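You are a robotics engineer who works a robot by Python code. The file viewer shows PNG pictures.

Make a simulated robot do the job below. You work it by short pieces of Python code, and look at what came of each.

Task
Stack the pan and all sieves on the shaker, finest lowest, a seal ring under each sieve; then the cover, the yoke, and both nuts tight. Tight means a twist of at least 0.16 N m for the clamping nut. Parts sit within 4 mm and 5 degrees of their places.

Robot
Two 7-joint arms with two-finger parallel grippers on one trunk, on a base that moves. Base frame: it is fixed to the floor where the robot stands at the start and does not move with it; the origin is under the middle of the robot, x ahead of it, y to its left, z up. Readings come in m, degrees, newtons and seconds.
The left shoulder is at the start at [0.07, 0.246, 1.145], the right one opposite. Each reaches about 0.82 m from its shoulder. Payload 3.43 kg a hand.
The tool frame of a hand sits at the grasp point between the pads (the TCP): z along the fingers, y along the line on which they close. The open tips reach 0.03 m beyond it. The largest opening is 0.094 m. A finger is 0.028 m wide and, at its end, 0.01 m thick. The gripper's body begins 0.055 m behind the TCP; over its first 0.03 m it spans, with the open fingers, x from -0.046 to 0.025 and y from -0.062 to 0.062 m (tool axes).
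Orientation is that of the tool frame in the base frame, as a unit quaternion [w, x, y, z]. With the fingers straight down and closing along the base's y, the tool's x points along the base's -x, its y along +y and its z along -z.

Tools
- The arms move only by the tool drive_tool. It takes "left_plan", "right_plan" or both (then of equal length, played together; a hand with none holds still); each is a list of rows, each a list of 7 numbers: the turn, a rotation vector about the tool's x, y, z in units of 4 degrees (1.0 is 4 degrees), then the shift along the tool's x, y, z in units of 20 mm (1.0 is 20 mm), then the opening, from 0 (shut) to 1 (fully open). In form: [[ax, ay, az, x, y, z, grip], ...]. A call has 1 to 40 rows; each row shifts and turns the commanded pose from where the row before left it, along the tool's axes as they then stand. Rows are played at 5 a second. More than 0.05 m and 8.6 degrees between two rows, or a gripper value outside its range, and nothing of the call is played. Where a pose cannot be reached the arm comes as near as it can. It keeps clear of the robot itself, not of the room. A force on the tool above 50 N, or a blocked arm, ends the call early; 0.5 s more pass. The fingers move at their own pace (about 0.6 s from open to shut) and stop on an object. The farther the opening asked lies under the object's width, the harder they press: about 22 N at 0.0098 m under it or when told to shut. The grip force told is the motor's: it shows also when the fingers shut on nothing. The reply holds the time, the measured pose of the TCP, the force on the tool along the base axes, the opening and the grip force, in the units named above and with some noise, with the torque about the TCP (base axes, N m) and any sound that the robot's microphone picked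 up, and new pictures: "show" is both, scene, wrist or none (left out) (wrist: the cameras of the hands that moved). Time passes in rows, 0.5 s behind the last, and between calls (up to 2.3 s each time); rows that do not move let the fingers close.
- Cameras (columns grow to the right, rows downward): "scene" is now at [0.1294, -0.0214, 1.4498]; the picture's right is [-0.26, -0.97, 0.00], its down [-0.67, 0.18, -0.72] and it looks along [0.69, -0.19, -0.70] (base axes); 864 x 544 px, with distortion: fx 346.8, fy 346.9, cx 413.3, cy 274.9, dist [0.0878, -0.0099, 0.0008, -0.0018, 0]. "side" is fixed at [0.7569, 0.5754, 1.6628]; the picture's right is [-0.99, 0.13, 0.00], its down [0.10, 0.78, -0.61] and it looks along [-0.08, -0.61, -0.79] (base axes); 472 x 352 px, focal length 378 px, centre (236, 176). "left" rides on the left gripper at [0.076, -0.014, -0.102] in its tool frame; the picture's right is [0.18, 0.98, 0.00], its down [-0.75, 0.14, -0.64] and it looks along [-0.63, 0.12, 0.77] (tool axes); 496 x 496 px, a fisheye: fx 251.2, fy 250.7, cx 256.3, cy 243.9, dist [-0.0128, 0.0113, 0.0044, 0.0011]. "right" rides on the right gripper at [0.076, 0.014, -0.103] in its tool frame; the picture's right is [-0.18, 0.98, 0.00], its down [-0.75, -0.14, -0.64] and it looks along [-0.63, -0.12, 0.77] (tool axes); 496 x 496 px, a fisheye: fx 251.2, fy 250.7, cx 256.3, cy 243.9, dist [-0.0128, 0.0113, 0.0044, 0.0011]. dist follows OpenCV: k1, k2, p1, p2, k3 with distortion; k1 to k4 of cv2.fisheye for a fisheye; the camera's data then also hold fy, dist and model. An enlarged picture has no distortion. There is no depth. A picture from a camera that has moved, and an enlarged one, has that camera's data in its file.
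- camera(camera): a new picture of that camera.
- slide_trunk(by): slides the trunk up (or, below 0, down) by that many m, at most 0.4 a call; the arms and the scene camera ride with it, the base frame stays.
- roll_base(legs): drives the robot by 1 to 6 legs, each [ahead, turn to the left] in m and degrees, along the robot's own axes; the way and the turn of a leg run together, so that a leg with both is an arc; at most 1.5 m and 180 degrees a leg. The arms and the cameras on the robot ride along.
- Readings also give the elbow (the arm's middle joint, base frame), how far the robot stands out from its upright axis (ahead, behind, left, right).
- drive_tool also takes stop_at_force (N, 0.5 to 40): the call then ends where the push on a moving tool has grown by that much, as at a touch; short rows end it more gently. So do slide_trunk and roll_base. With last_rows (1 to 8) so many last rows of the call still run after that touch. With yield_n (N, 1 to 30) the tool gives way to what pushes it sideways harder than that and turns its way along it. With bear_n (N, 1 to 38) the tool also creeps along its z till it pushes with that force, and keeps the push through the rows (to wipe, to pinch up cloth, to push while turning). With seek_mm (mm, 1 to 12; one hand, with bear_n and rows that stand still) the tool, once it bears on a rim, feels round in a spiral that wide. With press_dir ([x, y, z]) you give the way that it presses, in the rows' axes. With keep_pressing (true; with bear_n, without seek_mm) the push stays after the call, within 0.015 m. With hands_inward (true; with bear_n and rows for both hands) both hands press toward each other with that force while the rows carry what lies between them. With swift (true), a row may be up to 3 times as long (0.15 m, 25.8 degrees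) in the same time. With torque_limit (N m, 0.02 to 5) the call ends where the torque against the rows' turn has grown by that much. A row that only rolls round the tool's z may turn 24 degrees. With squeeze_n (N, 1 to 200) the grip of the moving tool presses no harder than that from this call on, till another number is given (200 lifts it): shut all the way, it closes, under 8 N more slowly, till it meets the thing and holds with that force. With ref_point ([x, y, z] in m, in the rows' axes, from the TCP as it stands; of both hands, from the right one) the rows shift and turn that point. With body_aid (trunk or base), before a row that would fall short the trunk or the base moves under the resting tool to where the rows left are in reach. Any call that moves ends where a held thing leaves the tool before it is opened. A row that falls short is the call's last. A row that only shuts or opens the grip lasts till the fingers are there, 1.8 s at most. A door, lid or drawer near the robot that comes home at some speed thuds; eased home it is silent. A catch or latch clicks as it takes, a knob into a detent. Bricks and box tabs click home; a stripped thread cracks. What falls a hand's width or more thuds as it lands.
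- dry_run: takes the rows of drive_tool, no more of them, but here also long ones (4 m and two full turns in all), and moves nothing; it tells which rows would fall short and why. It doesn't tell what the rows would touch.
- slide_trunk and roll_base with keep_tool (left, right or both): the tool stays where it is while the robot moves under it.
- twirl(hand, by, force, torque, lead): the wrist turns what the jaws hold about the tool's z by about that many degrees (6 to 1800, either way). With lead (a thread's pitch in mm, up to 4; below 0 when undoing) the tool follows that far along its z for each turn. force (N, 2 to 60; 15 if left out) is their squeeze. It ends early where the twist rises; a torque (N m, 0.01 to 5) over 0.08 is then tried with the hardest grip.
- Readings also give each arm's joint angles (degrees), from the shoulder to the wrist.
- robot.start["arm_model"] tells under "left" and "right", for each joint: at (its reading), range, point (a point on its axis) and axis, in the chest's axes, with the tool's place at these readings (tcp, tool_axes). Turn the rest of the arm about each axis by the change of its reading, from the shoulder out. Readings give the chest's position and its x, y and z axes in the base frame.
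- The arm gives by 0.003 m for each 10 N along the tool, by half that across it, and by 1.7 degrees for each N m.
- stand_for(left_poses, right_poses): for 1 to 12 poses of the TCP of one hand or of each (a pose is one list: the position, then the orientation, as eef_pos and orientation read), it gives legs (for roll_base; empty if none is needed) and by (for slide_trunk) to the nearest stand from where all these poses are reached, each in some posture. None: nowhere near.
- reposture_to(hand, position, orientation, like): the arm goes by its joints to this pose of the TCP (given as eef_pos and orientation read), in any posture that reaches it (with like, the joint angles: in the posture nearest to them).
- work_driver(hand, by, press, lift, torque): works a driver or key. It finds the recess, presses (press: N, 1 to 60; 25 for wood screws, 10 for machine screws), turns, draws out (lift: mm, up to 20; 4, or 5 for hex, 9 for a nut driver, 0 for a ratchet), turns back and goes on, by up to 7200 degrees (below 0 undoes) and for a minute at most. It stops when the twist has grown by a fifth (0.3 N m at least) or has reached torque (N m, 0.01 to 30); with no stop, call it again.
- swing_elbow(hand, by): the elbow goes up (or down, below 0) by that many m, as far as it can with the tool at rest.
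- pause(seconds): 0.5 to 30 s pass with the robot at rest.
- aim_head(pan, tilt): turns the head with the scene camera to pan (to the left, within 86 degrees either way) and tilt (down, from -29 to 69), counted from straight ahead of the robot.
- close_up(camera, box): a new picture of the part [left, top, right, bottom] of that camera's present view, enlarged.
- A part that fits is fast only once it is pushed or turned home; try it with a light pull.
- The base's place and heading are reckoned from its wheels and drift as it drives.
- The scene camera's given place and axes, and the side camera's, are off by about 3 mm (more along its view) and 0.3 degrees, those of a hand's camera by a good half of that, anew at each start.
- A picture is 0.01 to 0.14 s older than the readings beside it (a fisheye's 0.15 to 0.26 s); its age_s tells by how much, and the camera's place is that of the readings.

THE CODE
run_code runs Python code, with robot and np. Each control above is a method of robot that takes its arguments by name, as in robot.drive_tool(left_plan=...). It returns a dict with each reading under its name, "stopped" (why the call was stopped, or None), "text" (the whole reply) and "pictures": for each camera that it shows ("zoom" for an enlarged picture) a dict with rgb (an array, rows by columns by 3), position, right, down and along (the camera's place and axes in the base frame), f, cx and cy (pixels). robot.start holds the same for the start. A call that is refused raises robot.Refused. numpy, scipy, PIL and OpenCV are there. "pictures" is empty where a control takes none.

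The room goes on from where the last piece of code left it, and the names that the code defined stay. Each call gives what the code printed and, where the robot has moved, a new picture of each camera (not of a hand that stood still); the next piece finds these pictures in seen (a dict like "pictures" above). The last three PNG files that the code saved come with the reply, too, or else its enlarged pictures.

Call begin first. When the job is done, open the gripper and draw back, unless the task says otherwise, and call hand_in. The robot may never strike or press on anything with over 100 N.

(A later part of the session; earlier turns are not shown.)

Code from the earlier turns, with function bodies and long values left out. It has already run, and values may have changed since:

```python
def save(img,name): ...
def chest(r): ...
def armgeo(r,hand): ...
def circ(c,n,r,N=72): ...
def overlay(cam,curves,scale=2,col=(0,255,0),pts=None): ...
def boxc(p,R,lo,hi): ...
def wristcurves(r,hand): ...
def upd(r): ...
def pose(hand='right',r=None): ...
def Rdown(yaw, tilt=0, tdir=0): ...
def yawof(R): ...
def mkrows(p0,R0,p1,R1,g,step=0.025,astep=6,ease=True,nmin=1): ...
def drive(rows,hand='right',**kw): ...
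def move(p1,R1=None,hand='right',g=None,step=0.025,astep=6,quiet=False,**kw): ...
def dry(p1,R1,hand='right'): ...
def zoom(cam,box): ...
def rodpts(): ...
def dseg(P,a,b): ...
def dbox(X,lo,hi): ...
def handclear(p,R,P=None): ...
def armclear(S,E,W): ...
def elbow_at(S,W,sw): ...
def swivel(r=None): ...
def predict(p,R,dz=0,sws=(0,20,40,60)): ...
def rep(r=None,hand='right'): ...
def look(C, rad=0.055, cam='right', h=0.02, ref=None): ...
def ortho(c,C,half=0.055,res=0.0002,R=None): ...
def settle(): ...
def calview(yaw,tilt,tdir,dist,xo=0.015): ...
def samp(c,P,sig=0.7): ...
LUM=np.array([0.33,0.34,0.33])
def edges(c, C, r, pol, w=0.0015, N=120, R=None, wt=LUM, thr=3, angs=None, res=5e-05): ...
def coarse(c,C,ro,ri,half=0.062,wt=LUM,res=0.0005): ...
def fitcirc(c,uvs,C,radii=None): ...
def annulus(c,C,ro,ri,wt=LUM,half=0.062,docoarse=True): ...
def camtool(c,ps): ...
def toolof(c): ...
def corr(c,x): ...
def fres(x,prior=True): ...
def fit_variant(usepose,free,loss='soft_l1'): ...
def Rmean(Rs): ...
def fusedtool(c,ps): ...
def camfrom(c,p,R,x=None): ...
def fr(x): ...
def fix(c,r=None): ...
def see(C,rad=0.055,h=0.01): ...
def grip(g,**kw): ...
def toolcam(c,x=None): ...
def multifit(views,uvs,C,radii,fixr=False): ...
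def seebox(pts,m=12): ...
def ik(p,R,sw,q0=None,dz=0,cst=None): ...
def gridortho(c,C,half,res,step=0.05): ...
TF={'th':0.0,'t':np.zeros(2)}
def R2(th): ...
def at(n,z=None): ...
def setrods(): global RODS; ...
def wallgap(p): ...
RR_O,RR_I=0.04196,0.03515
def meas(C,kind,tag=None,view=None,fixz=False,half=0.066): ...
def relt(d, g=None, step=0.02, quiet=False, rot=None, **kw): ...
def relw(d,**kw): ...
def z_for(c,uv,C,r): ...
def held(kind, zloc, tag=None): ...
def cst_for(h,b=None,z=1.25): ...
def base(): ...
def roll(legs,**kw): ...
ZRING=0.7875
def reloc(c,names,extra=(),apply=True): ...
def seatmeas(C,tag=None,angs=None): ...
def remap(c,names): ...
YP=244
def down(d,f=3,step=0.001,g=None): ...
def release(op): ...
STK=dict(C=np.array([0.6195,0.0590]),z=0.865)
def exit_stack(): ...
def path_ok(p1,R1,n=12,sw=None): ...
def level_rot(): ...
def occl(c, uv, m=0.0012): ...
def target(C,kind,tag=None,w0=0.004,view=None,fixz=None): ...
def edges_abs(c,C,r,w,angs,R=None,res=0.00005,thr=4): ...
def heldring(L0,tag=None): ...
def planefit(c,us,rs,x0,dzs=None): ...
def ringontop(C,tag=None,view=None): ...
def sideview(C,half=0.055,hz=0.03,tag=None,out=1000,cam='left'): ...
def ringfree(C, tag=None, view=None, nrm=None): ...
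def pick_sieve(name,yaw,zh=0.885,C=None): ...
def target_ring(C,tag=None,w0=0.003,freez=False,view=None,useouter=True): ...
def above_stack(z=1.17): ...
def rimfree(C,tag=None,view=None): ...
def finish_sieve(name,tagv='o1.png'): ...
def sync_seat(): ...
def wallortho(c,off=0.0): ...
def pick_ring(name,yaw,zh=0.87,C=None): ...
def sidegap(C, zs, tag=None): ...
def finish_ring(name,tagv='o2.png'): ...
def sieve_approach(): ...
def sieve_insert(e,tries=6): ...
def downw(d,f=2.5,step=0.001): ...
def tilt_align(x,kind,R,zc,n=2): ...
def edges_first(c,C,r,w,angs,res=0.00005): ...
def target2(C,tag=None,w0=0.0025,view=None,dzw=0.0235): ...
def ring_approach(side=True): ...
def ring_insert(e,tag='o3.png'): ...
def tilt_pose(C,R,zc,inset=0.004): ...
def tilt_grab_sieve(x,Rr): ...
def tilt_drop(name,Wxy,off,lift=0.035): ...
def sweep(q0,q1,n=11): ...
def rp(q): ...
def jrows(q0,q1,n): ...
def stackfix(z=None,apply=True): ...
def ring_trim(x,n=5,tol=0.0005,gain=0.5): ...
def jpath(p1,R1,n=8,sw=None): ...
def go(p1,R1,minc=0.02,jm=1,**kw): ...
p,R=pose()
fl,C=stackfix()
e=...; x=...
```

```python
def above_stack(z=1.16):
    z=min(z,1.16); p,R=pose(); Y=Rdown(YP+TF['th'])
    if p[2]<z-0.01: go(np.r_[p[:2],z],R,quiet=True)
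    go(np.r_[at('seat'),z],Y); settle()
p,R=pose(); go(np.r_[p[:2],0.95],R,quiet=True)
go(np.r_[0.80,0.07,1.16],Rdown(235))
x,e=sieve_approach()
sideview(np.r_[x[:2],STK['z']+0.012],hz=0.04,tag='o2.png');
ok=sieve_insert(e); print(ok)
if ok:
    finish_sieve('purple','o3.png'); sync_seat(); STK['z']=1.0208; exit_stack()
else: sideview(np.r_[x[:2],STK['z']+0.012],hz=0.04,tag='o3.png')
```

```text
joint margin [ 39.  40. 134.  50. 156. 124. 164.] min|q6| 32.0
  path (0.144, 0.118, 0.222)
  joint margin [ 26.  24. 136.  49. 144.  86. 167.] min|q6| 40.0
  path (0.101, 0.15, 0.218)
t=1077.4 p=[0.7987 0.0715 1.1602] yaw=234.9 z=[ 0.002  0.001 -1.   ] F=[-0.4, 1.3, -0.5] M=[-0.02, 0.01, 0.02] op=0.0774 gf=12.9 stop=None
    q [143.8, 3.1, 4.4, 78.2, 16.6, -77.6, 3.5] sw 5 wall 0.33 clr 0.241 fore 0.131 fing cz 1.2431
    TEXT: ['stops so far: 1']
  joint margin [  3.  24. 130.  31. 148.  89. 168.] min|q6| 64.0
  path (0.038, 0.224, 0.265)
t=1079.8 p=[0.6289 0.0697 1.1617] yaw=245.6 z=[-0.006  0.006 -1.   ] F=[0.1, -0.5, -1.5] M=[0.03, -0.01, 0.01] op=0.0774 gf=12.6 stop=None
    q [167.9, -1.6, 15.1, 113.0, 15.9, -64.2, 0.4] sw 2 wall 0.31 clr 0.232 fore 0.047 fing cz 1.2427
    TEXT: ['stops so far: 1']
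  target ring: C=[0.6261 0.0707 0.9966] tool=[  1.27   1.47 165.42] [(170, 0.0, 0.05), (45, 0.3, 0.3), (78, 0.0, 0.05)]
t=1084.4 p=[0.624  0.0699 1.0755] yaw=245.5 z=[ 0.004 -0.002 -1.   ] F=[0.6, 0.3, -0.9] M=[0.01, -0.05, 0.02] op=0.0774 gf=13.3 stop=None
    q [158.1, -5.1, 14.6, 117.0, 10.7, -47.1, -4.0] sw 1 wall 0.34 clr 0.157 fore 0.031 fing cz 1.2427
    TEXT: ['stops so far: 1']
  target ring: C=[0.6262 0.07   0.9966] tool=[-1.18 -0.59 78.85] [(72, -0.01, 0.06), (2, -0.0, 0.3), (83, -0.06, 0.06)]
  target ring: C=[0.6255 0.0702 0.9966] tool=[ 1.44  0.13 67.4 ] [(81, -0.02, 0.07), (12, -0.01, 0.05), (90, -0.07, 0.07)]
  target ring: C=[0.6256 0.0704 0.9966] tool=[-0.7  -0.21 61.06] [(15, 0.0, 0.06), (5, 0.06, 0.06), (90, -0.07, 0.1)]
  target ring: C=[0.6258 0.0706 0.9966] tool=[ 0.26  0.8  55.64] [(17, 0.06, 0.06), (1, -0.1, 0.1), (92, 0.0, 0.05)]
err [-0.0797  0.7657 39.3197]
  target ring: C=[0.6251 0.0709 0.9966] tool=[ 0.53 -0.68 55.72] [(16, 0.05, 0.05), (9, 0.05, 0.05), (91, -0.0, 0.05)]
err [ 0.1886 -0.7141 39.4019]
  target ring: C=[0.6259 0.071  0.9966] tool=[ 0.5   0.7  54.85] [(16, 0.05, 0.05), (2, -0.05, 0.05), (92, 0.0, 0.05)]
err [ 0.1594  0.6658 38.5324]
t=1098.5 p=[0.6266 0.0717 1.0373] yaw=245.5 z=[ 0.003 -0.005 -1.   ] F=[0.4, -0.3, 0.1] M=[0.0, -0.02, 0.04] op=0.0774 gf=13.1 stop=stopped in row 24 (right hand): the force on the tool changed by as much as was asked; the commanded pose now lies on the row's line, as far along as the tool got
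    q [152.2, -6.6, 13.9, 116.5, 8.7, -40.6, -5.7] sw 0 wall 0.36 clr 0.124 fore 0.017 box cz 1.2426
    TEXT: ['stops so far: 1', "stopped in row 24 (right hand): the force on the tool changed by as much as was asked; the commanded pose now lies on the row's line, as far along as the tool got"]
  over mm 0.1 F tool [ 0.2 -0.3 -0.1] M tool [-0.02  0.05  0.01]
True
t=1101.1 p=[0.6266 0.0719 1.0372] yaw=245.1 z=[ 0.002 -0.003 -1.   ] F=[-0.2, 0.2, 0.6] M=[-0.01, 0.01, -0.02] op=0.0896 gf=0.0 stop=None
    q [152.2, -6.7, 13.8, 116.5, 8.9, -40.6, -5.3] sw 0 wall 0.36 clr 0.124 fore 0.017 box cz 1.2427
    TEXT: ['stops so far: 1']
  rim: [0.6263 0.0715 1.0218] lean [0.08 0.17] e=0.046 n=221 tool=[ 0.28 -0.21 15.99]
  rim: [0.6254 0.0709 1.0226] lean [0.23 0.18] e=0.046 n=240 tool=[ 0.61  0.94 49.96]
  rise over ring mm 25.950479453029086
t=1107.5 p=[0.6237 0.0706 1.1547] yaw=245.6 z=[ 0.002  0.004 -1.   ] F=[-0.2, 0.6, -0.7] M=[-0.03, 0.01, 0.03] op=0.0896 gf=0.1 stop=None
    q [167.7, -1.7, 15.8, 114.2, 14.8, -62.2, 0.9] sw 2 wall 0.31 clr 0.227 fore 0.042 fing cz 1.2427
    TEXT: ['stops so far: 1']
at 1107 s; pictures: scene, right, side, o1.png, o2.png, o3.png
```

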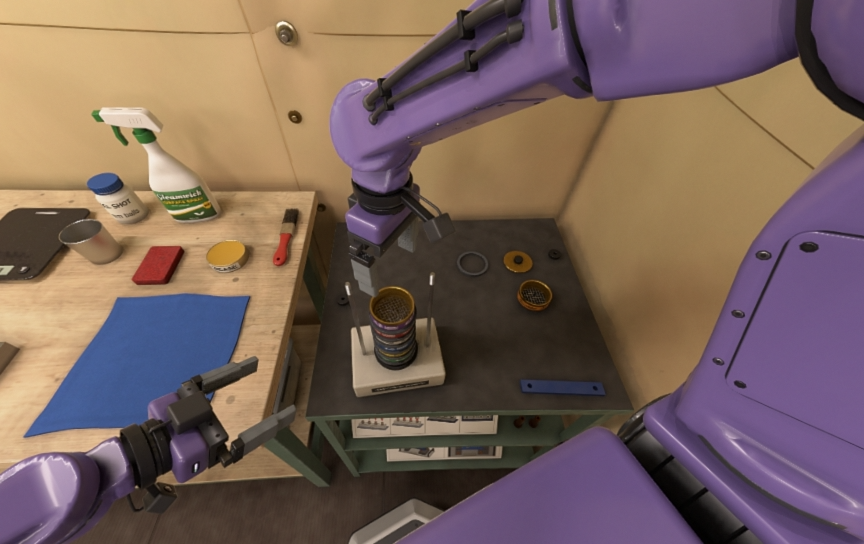

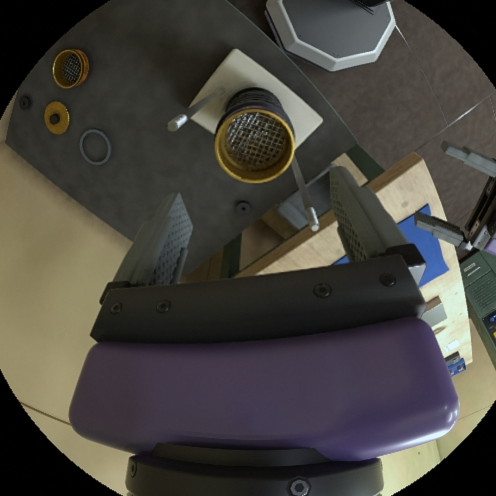

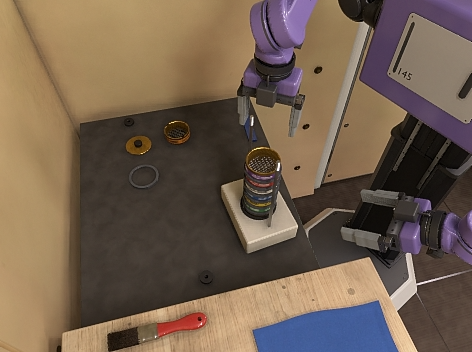

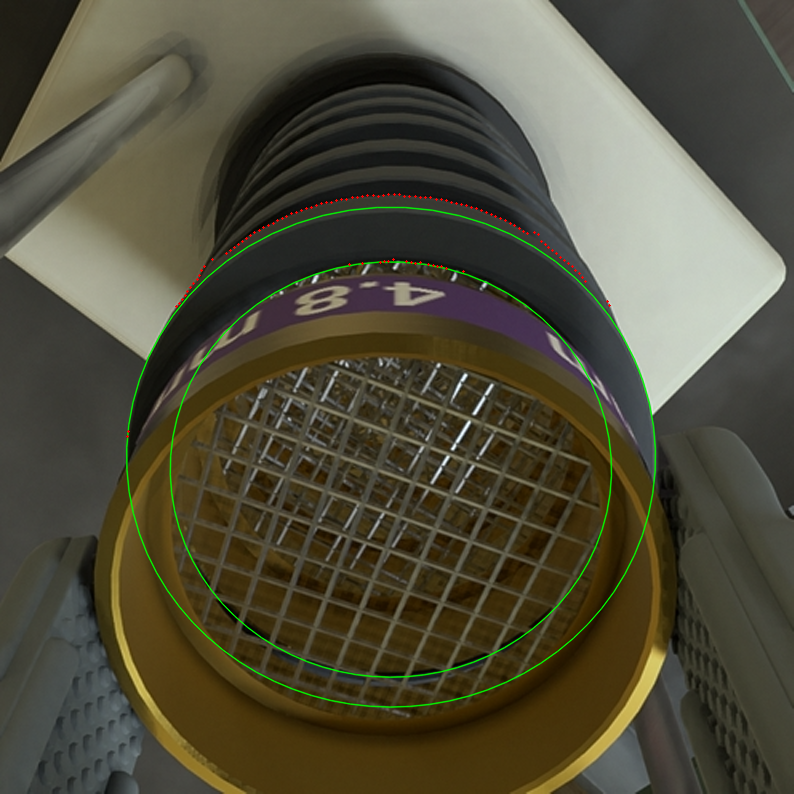

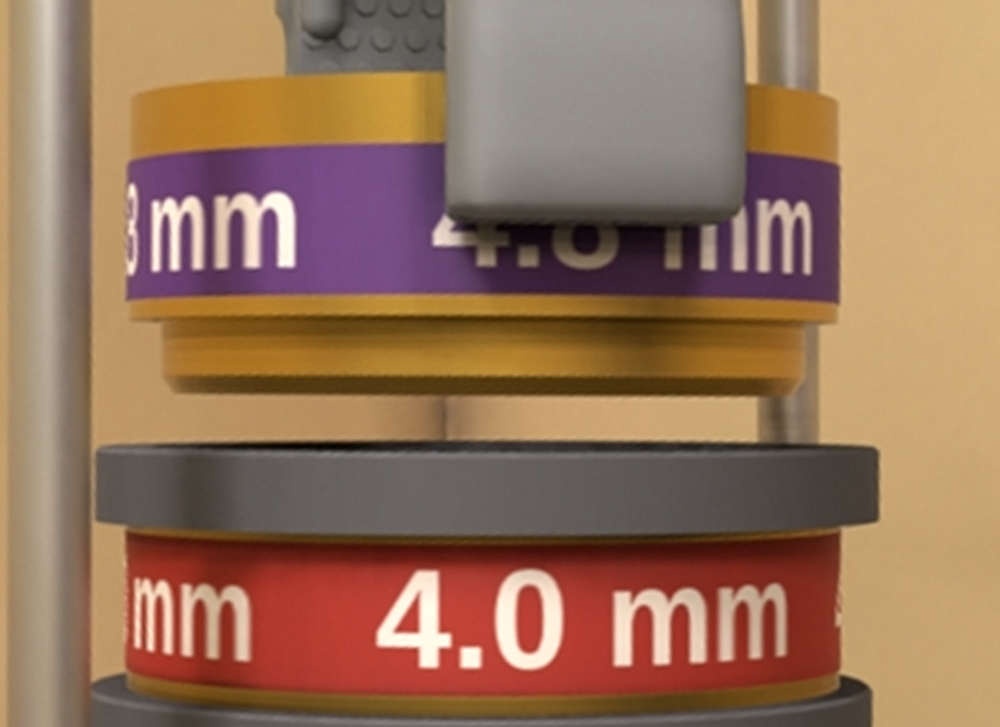

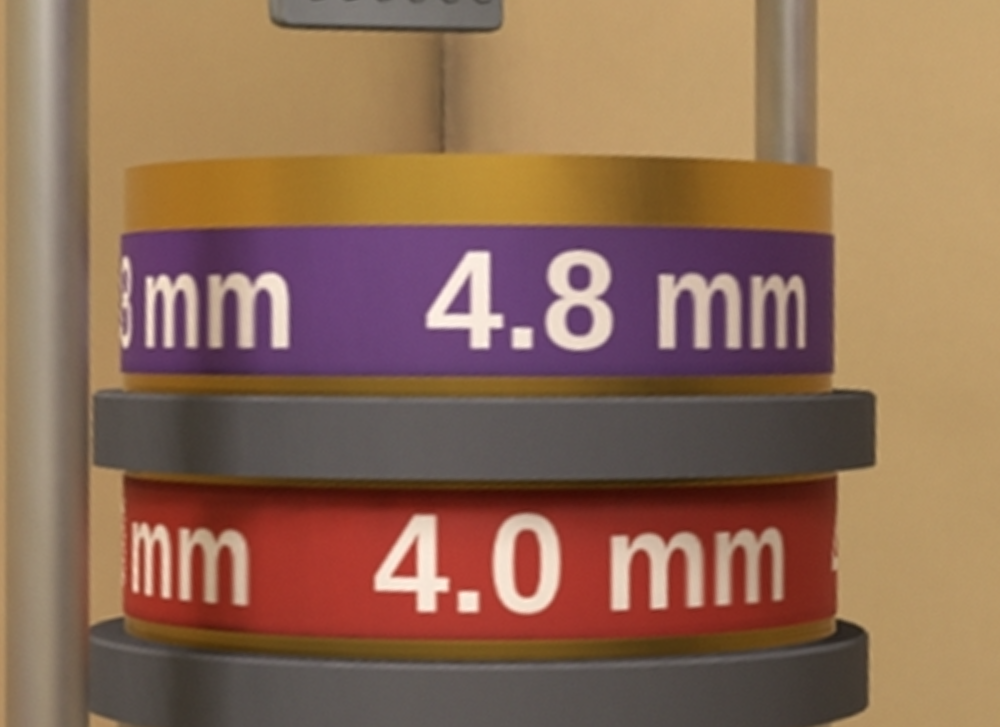

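```python
STK['z']=1.0212
go(np.r_[0.80,0.05,1.155],Rdown(230),g=1.0,quiet=True)
go(np.r_[0.88,-0.07,0.98],Rdown(205))
print(predict(at('E',0.805),Rdown(205),sws=(0,))); print(jpath(at('E',0.805),Rdown(205))); print(dry(at('E',0.80),Rdown(205))); print(dry(at('cover',0.815),Rdown(190)))
```

```text
joint margin [  5.  22. 134.  33. 145.  88. 168.] min|q6| 62.0
  path (0.036, 0.219, 0.273)
  joint margin [ 27.  29. 141.  61. 150.  92. 163.] min|q6| 56.0
  path (0.116, 0.17, 0.239)
t=1112.7 p=[ 0.88   -0.0679  0.98  ] yaw=205.4 z=[ 0.002  0.    -1.   ] F=[0.5, 0.1, 0.0] M=[-0.01, 0.02, -0.02] op=0.0941 gf=0.0 stop=None
    q [123.3, 14.5, -9.0, 74.2, 14.3, -55.8, 5.4] sw 2 wall 0.28 clr 0.175 fore 0.149 cam cz 1.2427
    TEXT: ['stops so far: 1']
['reach 0.631', (np.float64(0.209), 'cam')]
None
right hand would fall short: row 5 (row 5: the arm is stretched; short by 0.006 m and 0.0 degrees; the last pose is in reach with the trunk moved by -0.05 m; with body_aid the robot looks for a place from which the rows are in reach)
right hand would fall short: row 6 (row 6: the arm is stretched; short by 0.008 m and 0.0 degrees; the last pose is in reach with the trunk moved by -0.05 m; with body_aid the robot looks for a place from which the rows are in reach)
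at 1113 s; pictures: scene, right, side
```

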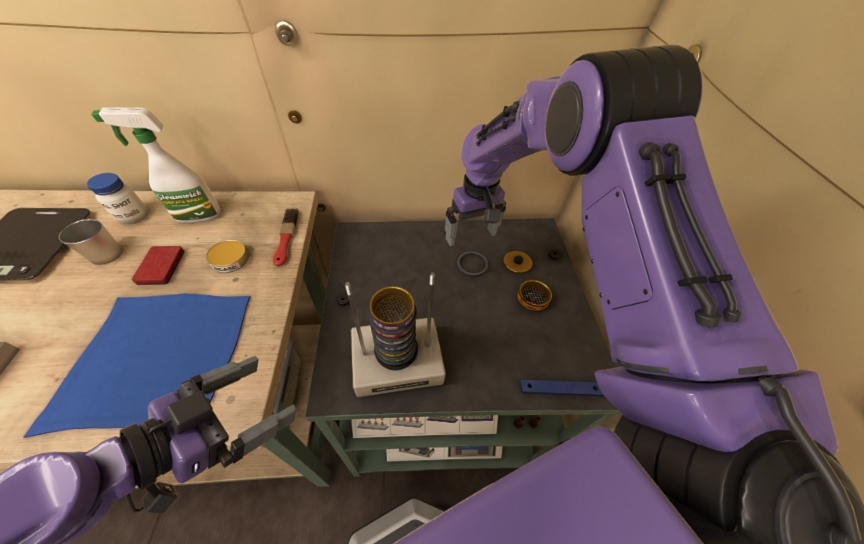

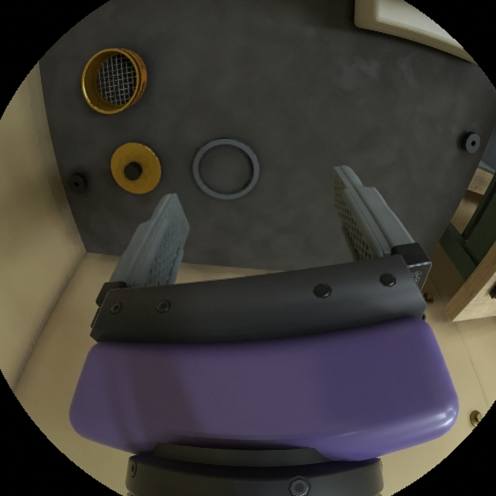

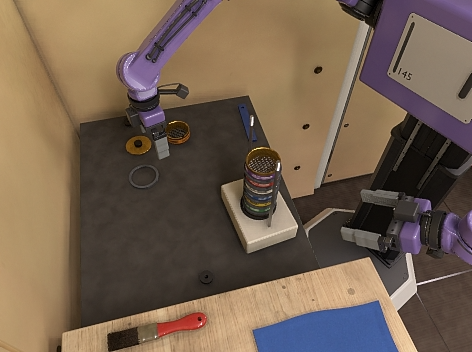

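```python
go(np.r_[0.88,-0.07,1.02],Rdown(205),quiet=True)
roll([[0,25]],keep_tool='right')
fl=fix(robot.camera(camera='right')['pictures']['right']); remapE=coarse(fl,at('E',ZRING),RR_O,RR_I,half=RR_O+0.03,wt=LUM); print(remapE,at('E'))
reloc(fl,['orange','E'])
go(np.r_[at('E'),0.93],Rdown(205),quiet=True)
HL=pick_ring('E',205)
p,R=pose(); go(np.r_[p[:2],0.92],R,quiet=True)
go(np.r_[0.86,-0.02,1.06],Rdown(210))
roll([[0,-25]],keep_tool='right')
TF['th']=np.radians(1.1) if abs(TF['th'])<0.2 else 1.1
print(TF)
```

```text
joint margin [ 41.  38. 138.  68. 150. 104. 164.] min|q6| 56.0
  path (0.149, 0.166, 0.247)
t=1118.3 p=[ 0.8815 -0.0577  1.0198] yaw=206.0 z=[ 0.  0. -1.] F=[0.4, -0.2, -0.2] M=[0.0, 0.01, -0.04] op=0.0941 gf=0.1 stop=None
    q [152.7, 32.9, -43.5, 96.8, 9.7, -48.4, -4.8] sw 2 wall 0.33 clr 0.201 fore 0.145 cam cz 1.2427
    TEXT: ['stops so far: 1']
    base [0.1785, -0.0391, 58.5] [0.438, 0.272, 0.59, 0.669]
[ 0.94   -0.083   0.7875] [ 0.938  -0.0905]
  reloc [1.0026 0.0069 0.007 ] {'orange': [-0.6, -1.3], 'E': [0.6, 1.3]}
  joint margin [ 19.  58. 104.  50. 155. 115. 165.] min|q6| 48.0
  path (0.149, 0.176, 0.27)
  joint margin [ 38.  72. 115.  68. 155. 116. 164.] min|q6| 45.0
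  path (0.21, 0.147, 0.269)
t=1121.6 p=[ 0.9416 -0.0817  0.8706] yaw=205.2 z=[ 0.003 -0.005 -1.   ] F=[1.4, -0.7, 0.0] M=[-0.03, 0.01, 0.02] op=0.0941 gf=0.1 stop=None
    q [120.6, 52.9, -23.2, 69.6, 7.9, -44.4, -8.2] sw 2 wall 0.30 clr 0.159 upper 0.21 cam cz 1.2427
    TEXT: ['stops so far: 1']
  meas ring: C=[ 0.9421 -0.0818  0.7872] (at given z [ 0.942  -0.0818], r 41.95 34.99) e=0.055/0.086 n=238 tool=[-1.17  0.69 83.23]
  meas ring: C=[ 0.942  -0.0813  0.7861] (at given z [ 0.9415 -0.0815], r 41.71 34.77) e=0.080/0.102 n=239 tool=[-0.94 -2.11 41.57]
  meas ring: C=[ 0.942  -0.0809  0.7867] (at given z [ 0.9424 -0.0808], r 42.23 35.21) e=0.092/0.115 n=237 tool=[-0.26  0.88 34.07]
t=1129.5 p=[ 0.9425 -0.0825  0.8111] yaw=205.2 z=[ 0.003 -0.003 -1.   ] F=[0.2, -0.3, 0.2] M=[0.02, 0.0, -0.03] op=0.0941 gf=0.1 stop=stopped in row 13 (right hand): the force on the tool changed by as much as was asked; the commanded pose now lies on the row's line, as far along as the tool got
    q [102.0, 55.5, -9.3, 59.4, 9.8, -43.3, -10.0] sw 3 wall 0.30 clr 0.118 elbow 0.211 cam cz 1.2426
    TEXT: ['stops so far: 1', "stopped in row 13 (right hand): the force on the tool changed by as much as was asked; the commanded pose now lies on the row's line, as far along as the tool got"]
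  meas ring: C=[ 0.9428 -0.0818  0.7865] (at given z [ 0.9426 -0.0818], r 41.95 34.97) e=0.091/0.104 n=238 tool=[ 0.35  1.33 24.67]
t=1132.0 p=[ 0.9426 -0.0811  0.8113] yaw=205.1 z=[ 0.001 -0.004 -1.   ] F=[0.1, -0.4, -0.4] M=[0.02, 0.02, -0.02] op=0.0844 gf=11.3 stop=None
    q [102.2, 55.3, -9.4, 59.6, 9.8, -43.2, -9.9] sw 2 wall 0.31 clr 0.12 elbow 0.211 cam cz 1.2427
    TEXT: ['stops so far: 1']
  held ring: level fit [ 0.92  0.36 24.77] e=0.165 n=221; free fit [ 0.92  0.43 24.83] lean x,y [0.16 0.41] e=0.122
  joint margin [ 39.  72. 116.  63. 155. 116. 164.] min|q6| 44.0
  path (0.21, 0.117, 0.272)
  joint margin [ 14.  48. 106.  43. 153. 112. 164.] min|q6| 47.0
  path (0.125, 0.171, 0.272)
t=1138.3 p=[ 0.8609 -0.0195  1.0622] yaw=209.7 z=[-0.002 -0.001 -1.   ] F=[-0.4, 0.2, 0.0] M=[-0.03, 0.0, 0.01] op=0.0844 gf=11.0 stop=None
    q [156.5, 25.9, -40.7, 100.4, 10.5, -53.0, -1.5] sw 3 wall 0.34 clr 0.207 fore 0.126 cam cz 1.2426
    TEXT: ['stops so far: 1']
t=1142.8 p=[ 0.863  -0.0353  1.0626] yaw=208.2 z=[-0.004  0.001 -1.   ] F=[-0.3, 0.6, -0.5] M=[0.0, 0.02, -0.03] op=0.0844 gf=10.9 stop=None
    q [133.6, 9.8, -8.1, 77.7, 16.7, -64.7, 9.5] sw 1 wall 0.29 clr 0.203 fore 0.134 cam cz 1.2427
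    TEXT: ['stops so far: 1']
    base [0.1773, -0.0392, 32.5] [0.632, 0.272, 0.59, 0.419]
{'th': 1.1, 't': array([0.0069, 0.007 ])}
at 1143 s; pictures: scene, right, side, o1.png
```

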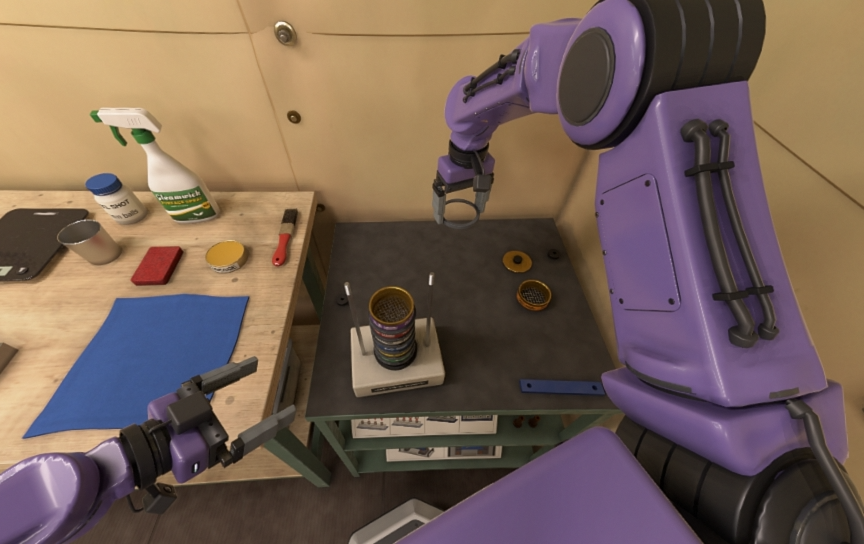

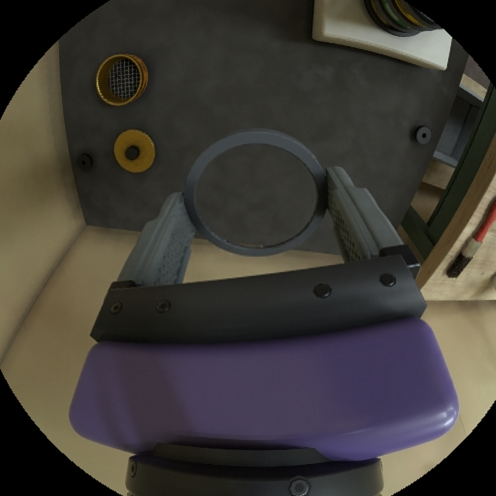

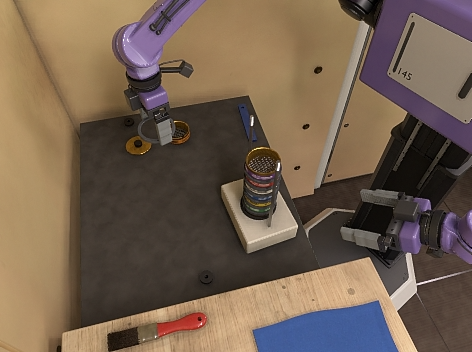

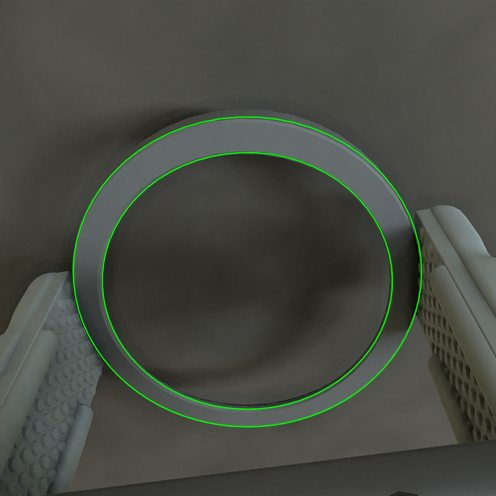

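```python
sync_seat()
go(np.r_[0.78,0.04,1.16],Rdown(235)); settle()
fl,C=stackfix(); assert np.linalg.norm(C[:2]-at('seat'))<0.012
STK['C']=np.array(C[:2]); sync_seat()
x,e=ring_approach(side=False)
if np.hypot(*e[:2])>0.00055: x,e=ring_trim(x)
if np.hypot(*e[:2])<0.0006:
    ok=ring_insert(e); print(ok)
```

```text
joint margin [ 20.  24. 140.  56. 145.  90. 164.] min|q6| 65.0
  path (0.098, 0.199, 0.263)
t=1144.8 p=[0.7784 0.0397 1.1584] yaw=235.0 z=[ 0.002  0.001 -1.   ] F=[-0.6, -0.4, 0.7] M=[0.0, -0.02, 0.02] op=0.0844 gf=10.1 stop=None
    q [149.9, 4.1, 2.6, 87.9, 14.7, -73.1, 0.5] sw 5 wall 0.31 clr 0.234 fore 0.096 fing cz 1.2427
    TEXT: ['stops so far: 1']
stack [0.6279 0.0689 1.0212] pred [0.6254 0.0709]
  joint margin [  3.  24. 130.  31. 150.  93. 168.] min|q6| 64.0
  path (0.041, 0.222, 0.265)
t=1147.9 p=[0.629  0.0682 1.161 ] yaw=245.3 z=[-0.003  0.001 -1.   ] F=[0.9, 0.8, -0.7] M=[-0.02, 0.0, 0.01] op=0.0844 gf=10.9 stop=None
    q [167.3, -1.5, 15.4, 112.7, 15.1, -64.2, 1.3] sw 2 wall 0.31 clr 0.23 fore 0.047 fing cz 1.2427
    TEXT: ['stops so far: 1']
  target sieve: C=[0.6257 0.0698 1.0245] e=0.044 n=194 in=194 tool=[  0.71   3.1  136.28]
t=1152.3 p=[0.6257 0.073  1.0818] yaw=245.3 z=[ 0.  0. -1.] F=[0.0, -0.7, 0.1] M=[-0.02, -0.01, -0.02] op=0.0844 gf=11.1 stop=None
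    q [158.0, -4.5, 15.1, 115.5, 10.6, -49.1, -2.5] sw 2 wall 0.34 clr 0.164 fore 0.031 fing cz 1.2427
    TEXT: ['stops so far: 1']
  ring: [0.6257 0.0731 1.0564] lean [ 0.21 -0.09] e=0.051 n=107,85 tool=[ 0.74  0.04 24.84]
  target2: C=[0.6261 0.0706 1.0213] tool=[ 2.8  -1.39 59.91] [(172, 0.0, 0.05), (70, -0.03, 0.08)]
  target2: C=[0.6257 0.0711 1.0208] tool=[-0.34  0.03 50.2 ] [(173, 0.01, 0.07), (70, -0.03, 0.08)]
  target2: C=[0.6273 0.0704 1.0213] tool=[ 1.38  0.26 44.04] [(155, 0.01, 0.06), (70, -0.01, 0.04)]
  target2: C=[0.6263 0.0709 1.0202] tool=[-0.51  0.08 39.28] [(108, 0.01, 0.05), (63, -0.0, 0.04)]
err [-1.2481  0.0396 14.435 ]
  target2: C=[0.6268 0.0706 1.0198] tool=[ 0.94  0.3  38.3 ] [(113, -0.0, 0.05), (70, -0.01, 0.06)]
err [ 0.202   0.2617 13.4588]
t=1163.6 p=[0.6274 0.0716 1.0464] yaw=245.3 z=[ 0.  0. -1.] F=[-0.8, -0.8, 2.0] M=[0.04, -0.03, 0.01] op=0.0844 gf=10.9 stop=stopped in row 21 (right hand): the force on the tool changed by as much as was asked; the commanded pose now lies on the row's line, as far along as the tool got
    q [153.2, -5.7, 14.3, 116.0, 8.5, -42.7, -4.4] sw 2 wall 0.35 clr 0.133 fore 0.018 box cz 1.2426
    TEXT: ['stops so far: 1', "stopped in row 21 (right hand): the force on the tool changed by as much as was asked; the commanded pose now lies on the row's line, as far along as the tool got"]
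  ring: [0.6267 0.0697 1.0222] lean [ 0.28 -0.15] e=0.051 n=108,85 tool=[ 0.68 -0.05 24.91]
  over mm -0.8 F tool [-0.8  0.2  0.7] M tool [ 0.01 -0.06 -0.02] lean tool [ 0.  -0.3]
True
at 1165 s; pictures: scene, right, side, o1.png, o3.png
```

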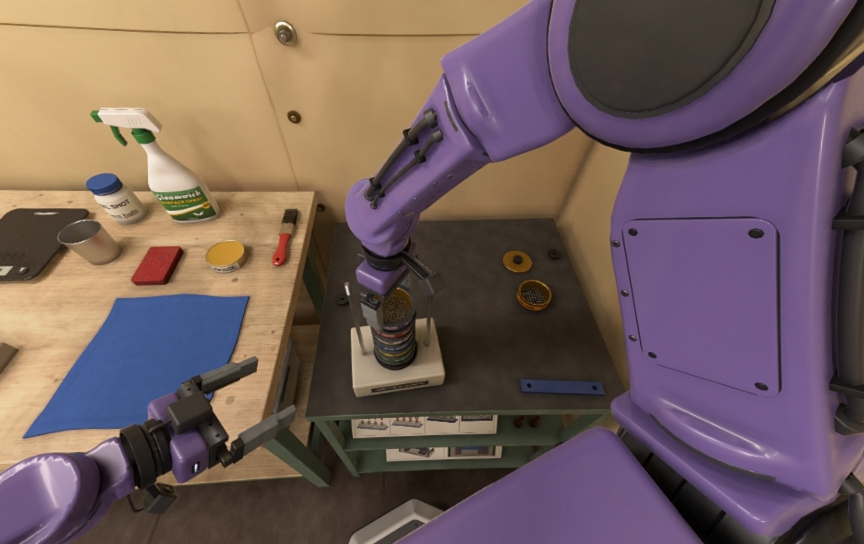

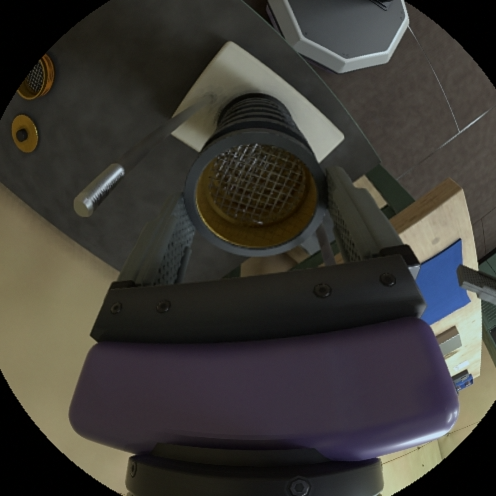

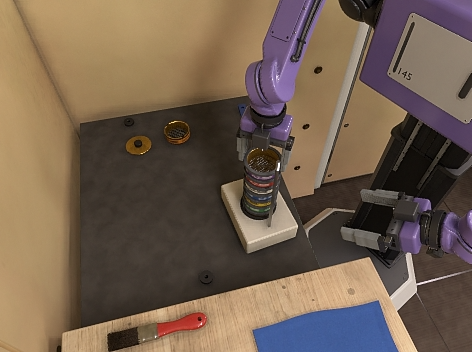

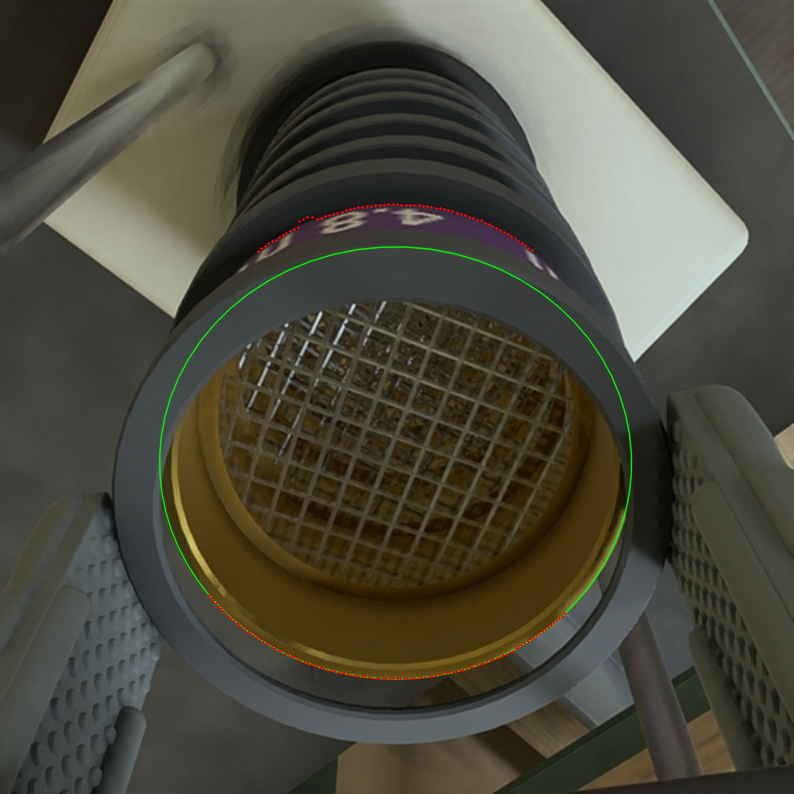

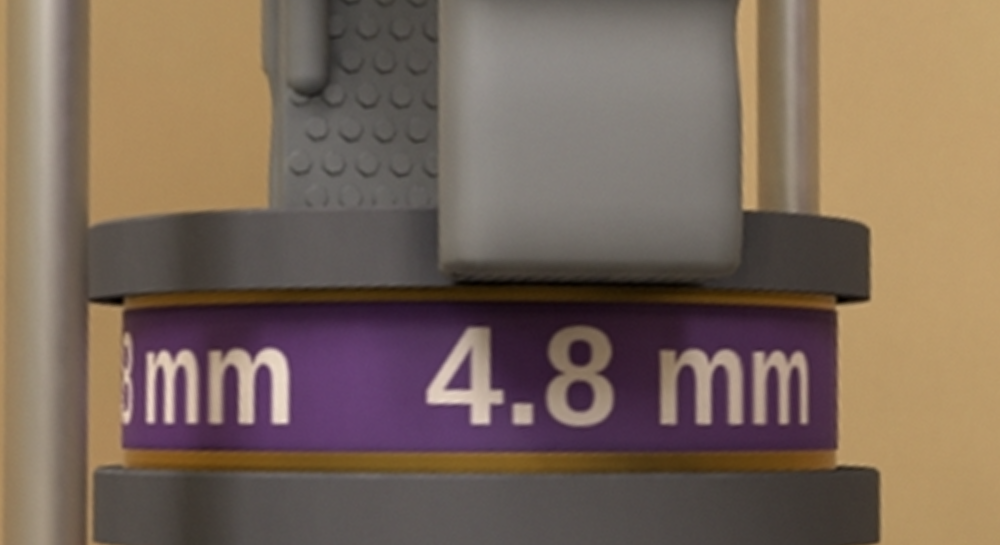

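```python
finish_ring('ring7'); STK['z']=1.0228; exit_stack()
go(np.r_[0.80,0.05,1.155],Rdown(230),g=1.0,quiet=True)
go(np.r_[0.84,-0.15,1.0],Rdown(205),quiet=True)
go(np.r_[at('orange'),0.93],Rdown(200)); settle()
cv1=see(at('cover',0.795),0.055,0.02); save(cv1,'o3.png')
HL=pick_sieve('orange',200)
```

```text
t=1166.2 p=[0.6269 0.0714 1.0465] yaw=244.8 z=[ 0.001 -0.002 -1.   ] F=[0.6, -0.2, -0.2] M=[0.05, -0.01, 0.01] op=0.094 gf=0.1 stop=None
    q [153.3, -5.7, 14.3, 116.2, 8.7, -42.6, -4.1] sw 2 wall 0.36 clr 0.133 fore 0.018 box cz 1.2427
    TEXT: ['stops so far: 1']
  ring: [0.6271 0.07   1.0221] lean [-0.2 -0.5] e=0.058 n=150,87 tool=[ 0.03  0.18 59.05]
  ring top over rim mm 0.8690736086489625
t=1172.0 p=[0.627  0.0703 1.1528] yaw=245.2 z=[-0.002 -0.001 -1.   ] F=[-0.3, 0.1, 0.2] M=[0.03, -0.01, 0.0] op=0.094 gf=0.0 stop=None
    q [166.6, -1.5, 15.9, 113.1, 14.2, -62.8, 1.7] sw 2 wall 0.31 clr 0.225 fore 0.042 fing cz 1.2427
    TEXT: ['stops so far: 1']
  joint margin [  6.  22. 134.  34. 145.  88. 168.] min|q6| 63.0
  path (0.035, 0.218, 0.275)
  joint margin [ 25.  29. 132.  51. 150.  93. 167.] min|q6| 49.0
  path (0.111, 0.191, 0.195)
  joint margin [ 33.  45. 126.  51. 157. 117. 162.] min|q6| 41.0
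  path (0.178, 0.202, 0.15)
t=1179.5 p=[ 0.8436 -0.2498  0.9288] yaw=200.3 z=[ 0.004  0.001 -1.   ] F=[0.4, 0.6, 0.0] M=[0.03, 0.0, 0.0] op=0.094 gf=0.0 stop=None
    q [130.3, 32.8, -20.7, 87.9, 4.9, -40.6, -10.8] sw 3 wall 0.19 clr 0.248 fore 0.252 body cz 1.2427
    TEXT: ['stops so far: 1']
  joint margin [ 41.  56. 127.  56. 159. 124. 161.] min|q6| 37.0
  path (0.252, 0.222, 0.148)
t=1181.1 p=[ 0.8467 -0.2493  0.8855] yaw=199.7 z=[-0.002  0.002 -1.   ] F=[-0.7, 0.6, -0.2] M=[-0.01, -0.02, -0.02] op=0.094 gf=0.0 stop=None
    q [121.6, 34.8, -16.5, 83.1, 5.0, -38.0, -11.4] sw 4 wall 0.18 clr 0.239 fore 0.253 body cz 1.2427
    TEXT: ['stops so far: 1']
  meas sieve: C=[ 0.8436 -0.2487  0.8135] (at given z [ 0.8439 -0.2487], r 38.13 34.97) e=0.106/0.032 n=230 tool=[ 2.93  1.33 72.49]
  meas sieve: C=[ 0.8428 -0.2498  0.812 ] (at given z [ 0.8419 -0.2499], r 37.51 34.42) e=0.107/0.040 n=230 tool=[ 0.37 -0.98 41.44]
  meas sieve: C=[ 0.8431 -0.2495  0.8109] (at given z [ 0.8423 -0.2496], r 37.54 34.43) e=0.112/0.045 n=228 tool=[-0.41  0.37 17.58]
t=1188.1 p=[ 0.8426 -0.2502  0.829 ] yaw=199.7 z=[-0.002  0.002 -1.   ] F=[0.8, 0.3, 1.1] M=[0.02, -0.01, -0.04] op=0.0768 gf=13.5 stop=None
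    q [110.4, 36.8, -10.6, 77.0, 5.0, -34.2, -13.3] sw 2 wall 0.18 clr 0.224 fore 0.252 body cz 1.2427
    TEXT: ['stops so far: 1']
  held sieve: level fit [-0.25 -0.01 17.33] e=0.043 n=226; free fit [-0.28  0.01 17.41] lean x,y [0.12 0.19] e=0.040
at 1191 s; pictures: scene, right, side, o2.png, o3.png, o1.png
```

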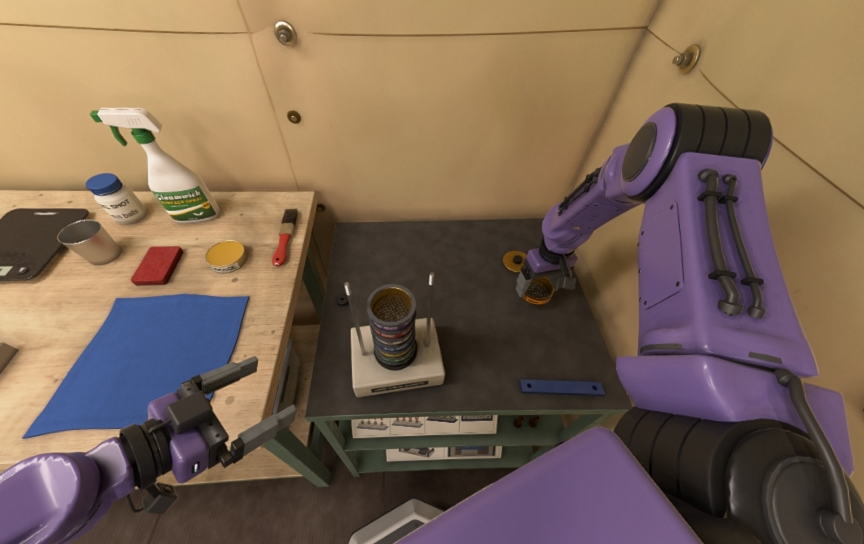

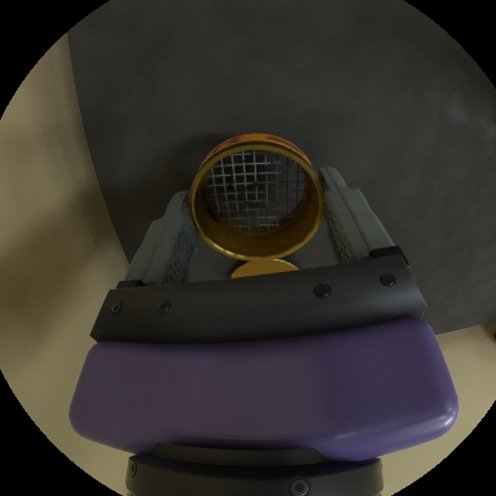

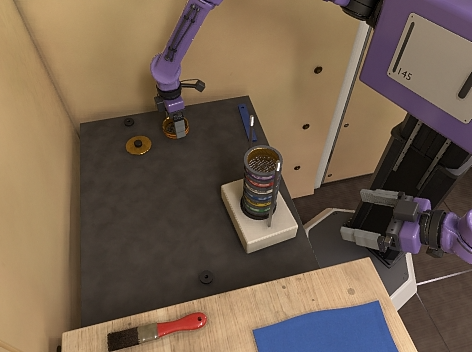

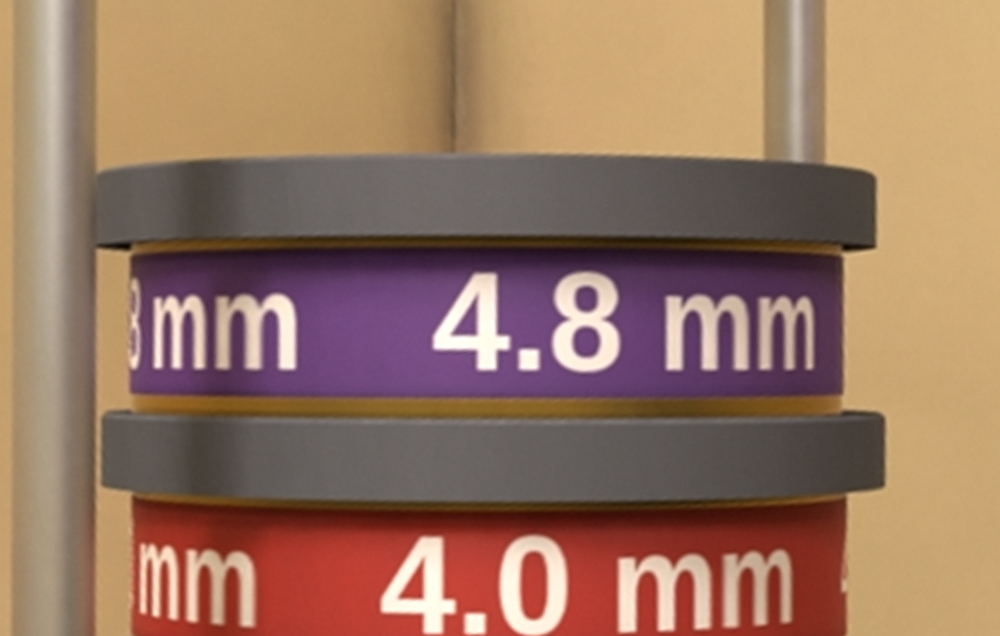

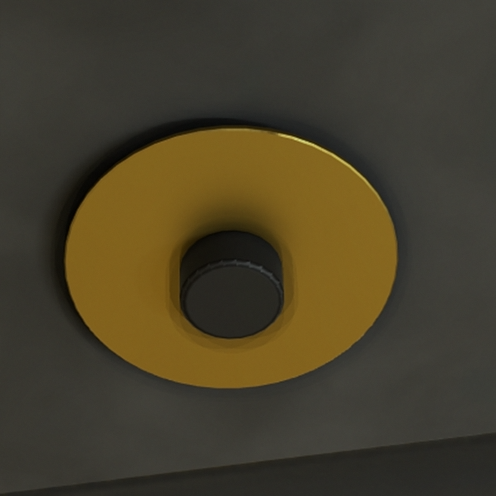

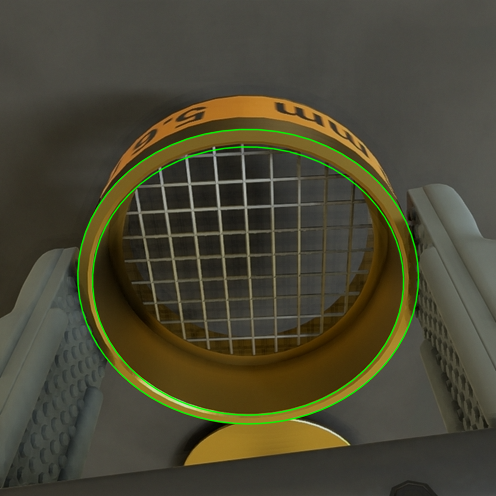

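```python
p,R=pose(); go(np.r_[p[:2],0.93],R,quiet=True)
go(np.r_[0.83,-0.10,1.03],Rdown(215),quiet=True)
go(np.r_[0.80,0.07,1.16],Rdown(235))
x,e=sieve_approach()
sideview(np.r_[x[:2],STK['z']+0.012],hz=0.04,tag='o2.png');
```

```text
joint margin [ 40.  55. 126.  56. 157. 123. 159.] min|q6| 35.0
  path (0.251, 0.211, 0.151)
  joint margin [ 30.  39. 127.  51. 156. 112. 163.] min|q6| 42.0
  path (0.141, 0.186, 0.146)
  joint margin [ 26.  25. 138.  51. 146.  86. 169.] min|q6| 52.0
  path (0.111, 0.182, 0.221)
t=1197.5 p=[0.7999 0.0711 1.1606] yaw=234.9 z=[-0.001  0.002 -1.   ] F=[-0.2, -0.4, -1.3] M=[0.03, -0.01, 0.01] op=0.0768 gf=13.6 stop=None
    q [143.3, 3.3, 5.0, 77.3, 16.2, -78.5, 4.2] sw 5 wall 0.33 clr 0.242 fore 0.131 fing cz 1.2427
    TEXT: ['stops so far: 1']
  joint margin [  3.  24. 130.  31. 148.  89. 167.] min|q6| 64.0
  path (0.038, 0.224, 0.264)
t=1199.9 p=[0.6276 0.0692 1.161 ] yaw=245.0 z=[-0.002  0.003 -1.   ] F=[0.8, -0.5, -1.1] M=[-0.02, 0.04, 0.01] op=0.0768 gf=13.4 stop=None
    q [167.3, -0.6, 16.0, 112.9, 14.1, -64.1, 2.4] sw 4 wall 0.31 clr 0.231 fore 0.046 fing cz 1.2427
    TEXT: ['stops so far: 1']
  target ring: C=[0.6265 0.0701 1.0228] tool=[ -0.14   0.38 137.9 ] [(159, 0.0, 0.09), (29, 0.15, 0.2), (85, -0.0, 0.06)]
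t=1203.5 p=[0.6259 0.0712 1.1004] yaw=245.1 z=[ 0.007  0.004 -1.   ] F=[0.7, 0.1, -0.9] M=[-0.01, 0.02, -0.04] op=0.0768 gf=13.2 stop=None
    q [160.9, -2.9, 15.6, 115.9, 10.1, -51.9, -0.8] sw 2 wall 0.33 clr 0.18 fore 0.033 fing cz 1.2427
    TEXT: ['stops so far: 1']
  target ring: C=[0.6266 0.0708 1.0228] tool=[ 0.49  0.61 77.64] [(105, -0.01, 0.05), (11, 0.0, 0.1), (82, -0.01, 0.04)]
  target ring: C=[0.6263 0.0701 1.0228] tool=[ 0.22 -0.26 70.47] [(89, -0.01, 0.06), (11, 0.1, 0.1), (84, -0.01, 0.05)]
  target ring: C=[0.6263 0.0709 1.0228] tool=[ 0.63 -0.24 61.56] [(74, 0.01, 0.05), (12, 0.06, 0.06), (88, -0.04, 0.04)]
  target ring: C=[0.6266 0.0706 1.0228] tool=[-0.94  0.72 56.94] [None, None, (89, 0.0, 0.05)]
err [-0.6959  0.7345 39.6069]
  target ring: C=[0.6262 0.0706 1.0228] tool=[-1.16 -0.04 56.4 ] [None, (2, -0.11, 0.11), (88, 0.0, 0.05)]
err [-0.9169 -0.0265 39.0698]
  target ring: C=[0.6261 0.0705 1.0228] tool=[-1.04 -0.   56.4 ] [None, (2, -0.18, 0.18), (91, 0.01, 0.01)]
err [-0.7951  0.0108 39.0684]
at 1211 s; pictures: scene, right, side, o1.png, o2.png
```

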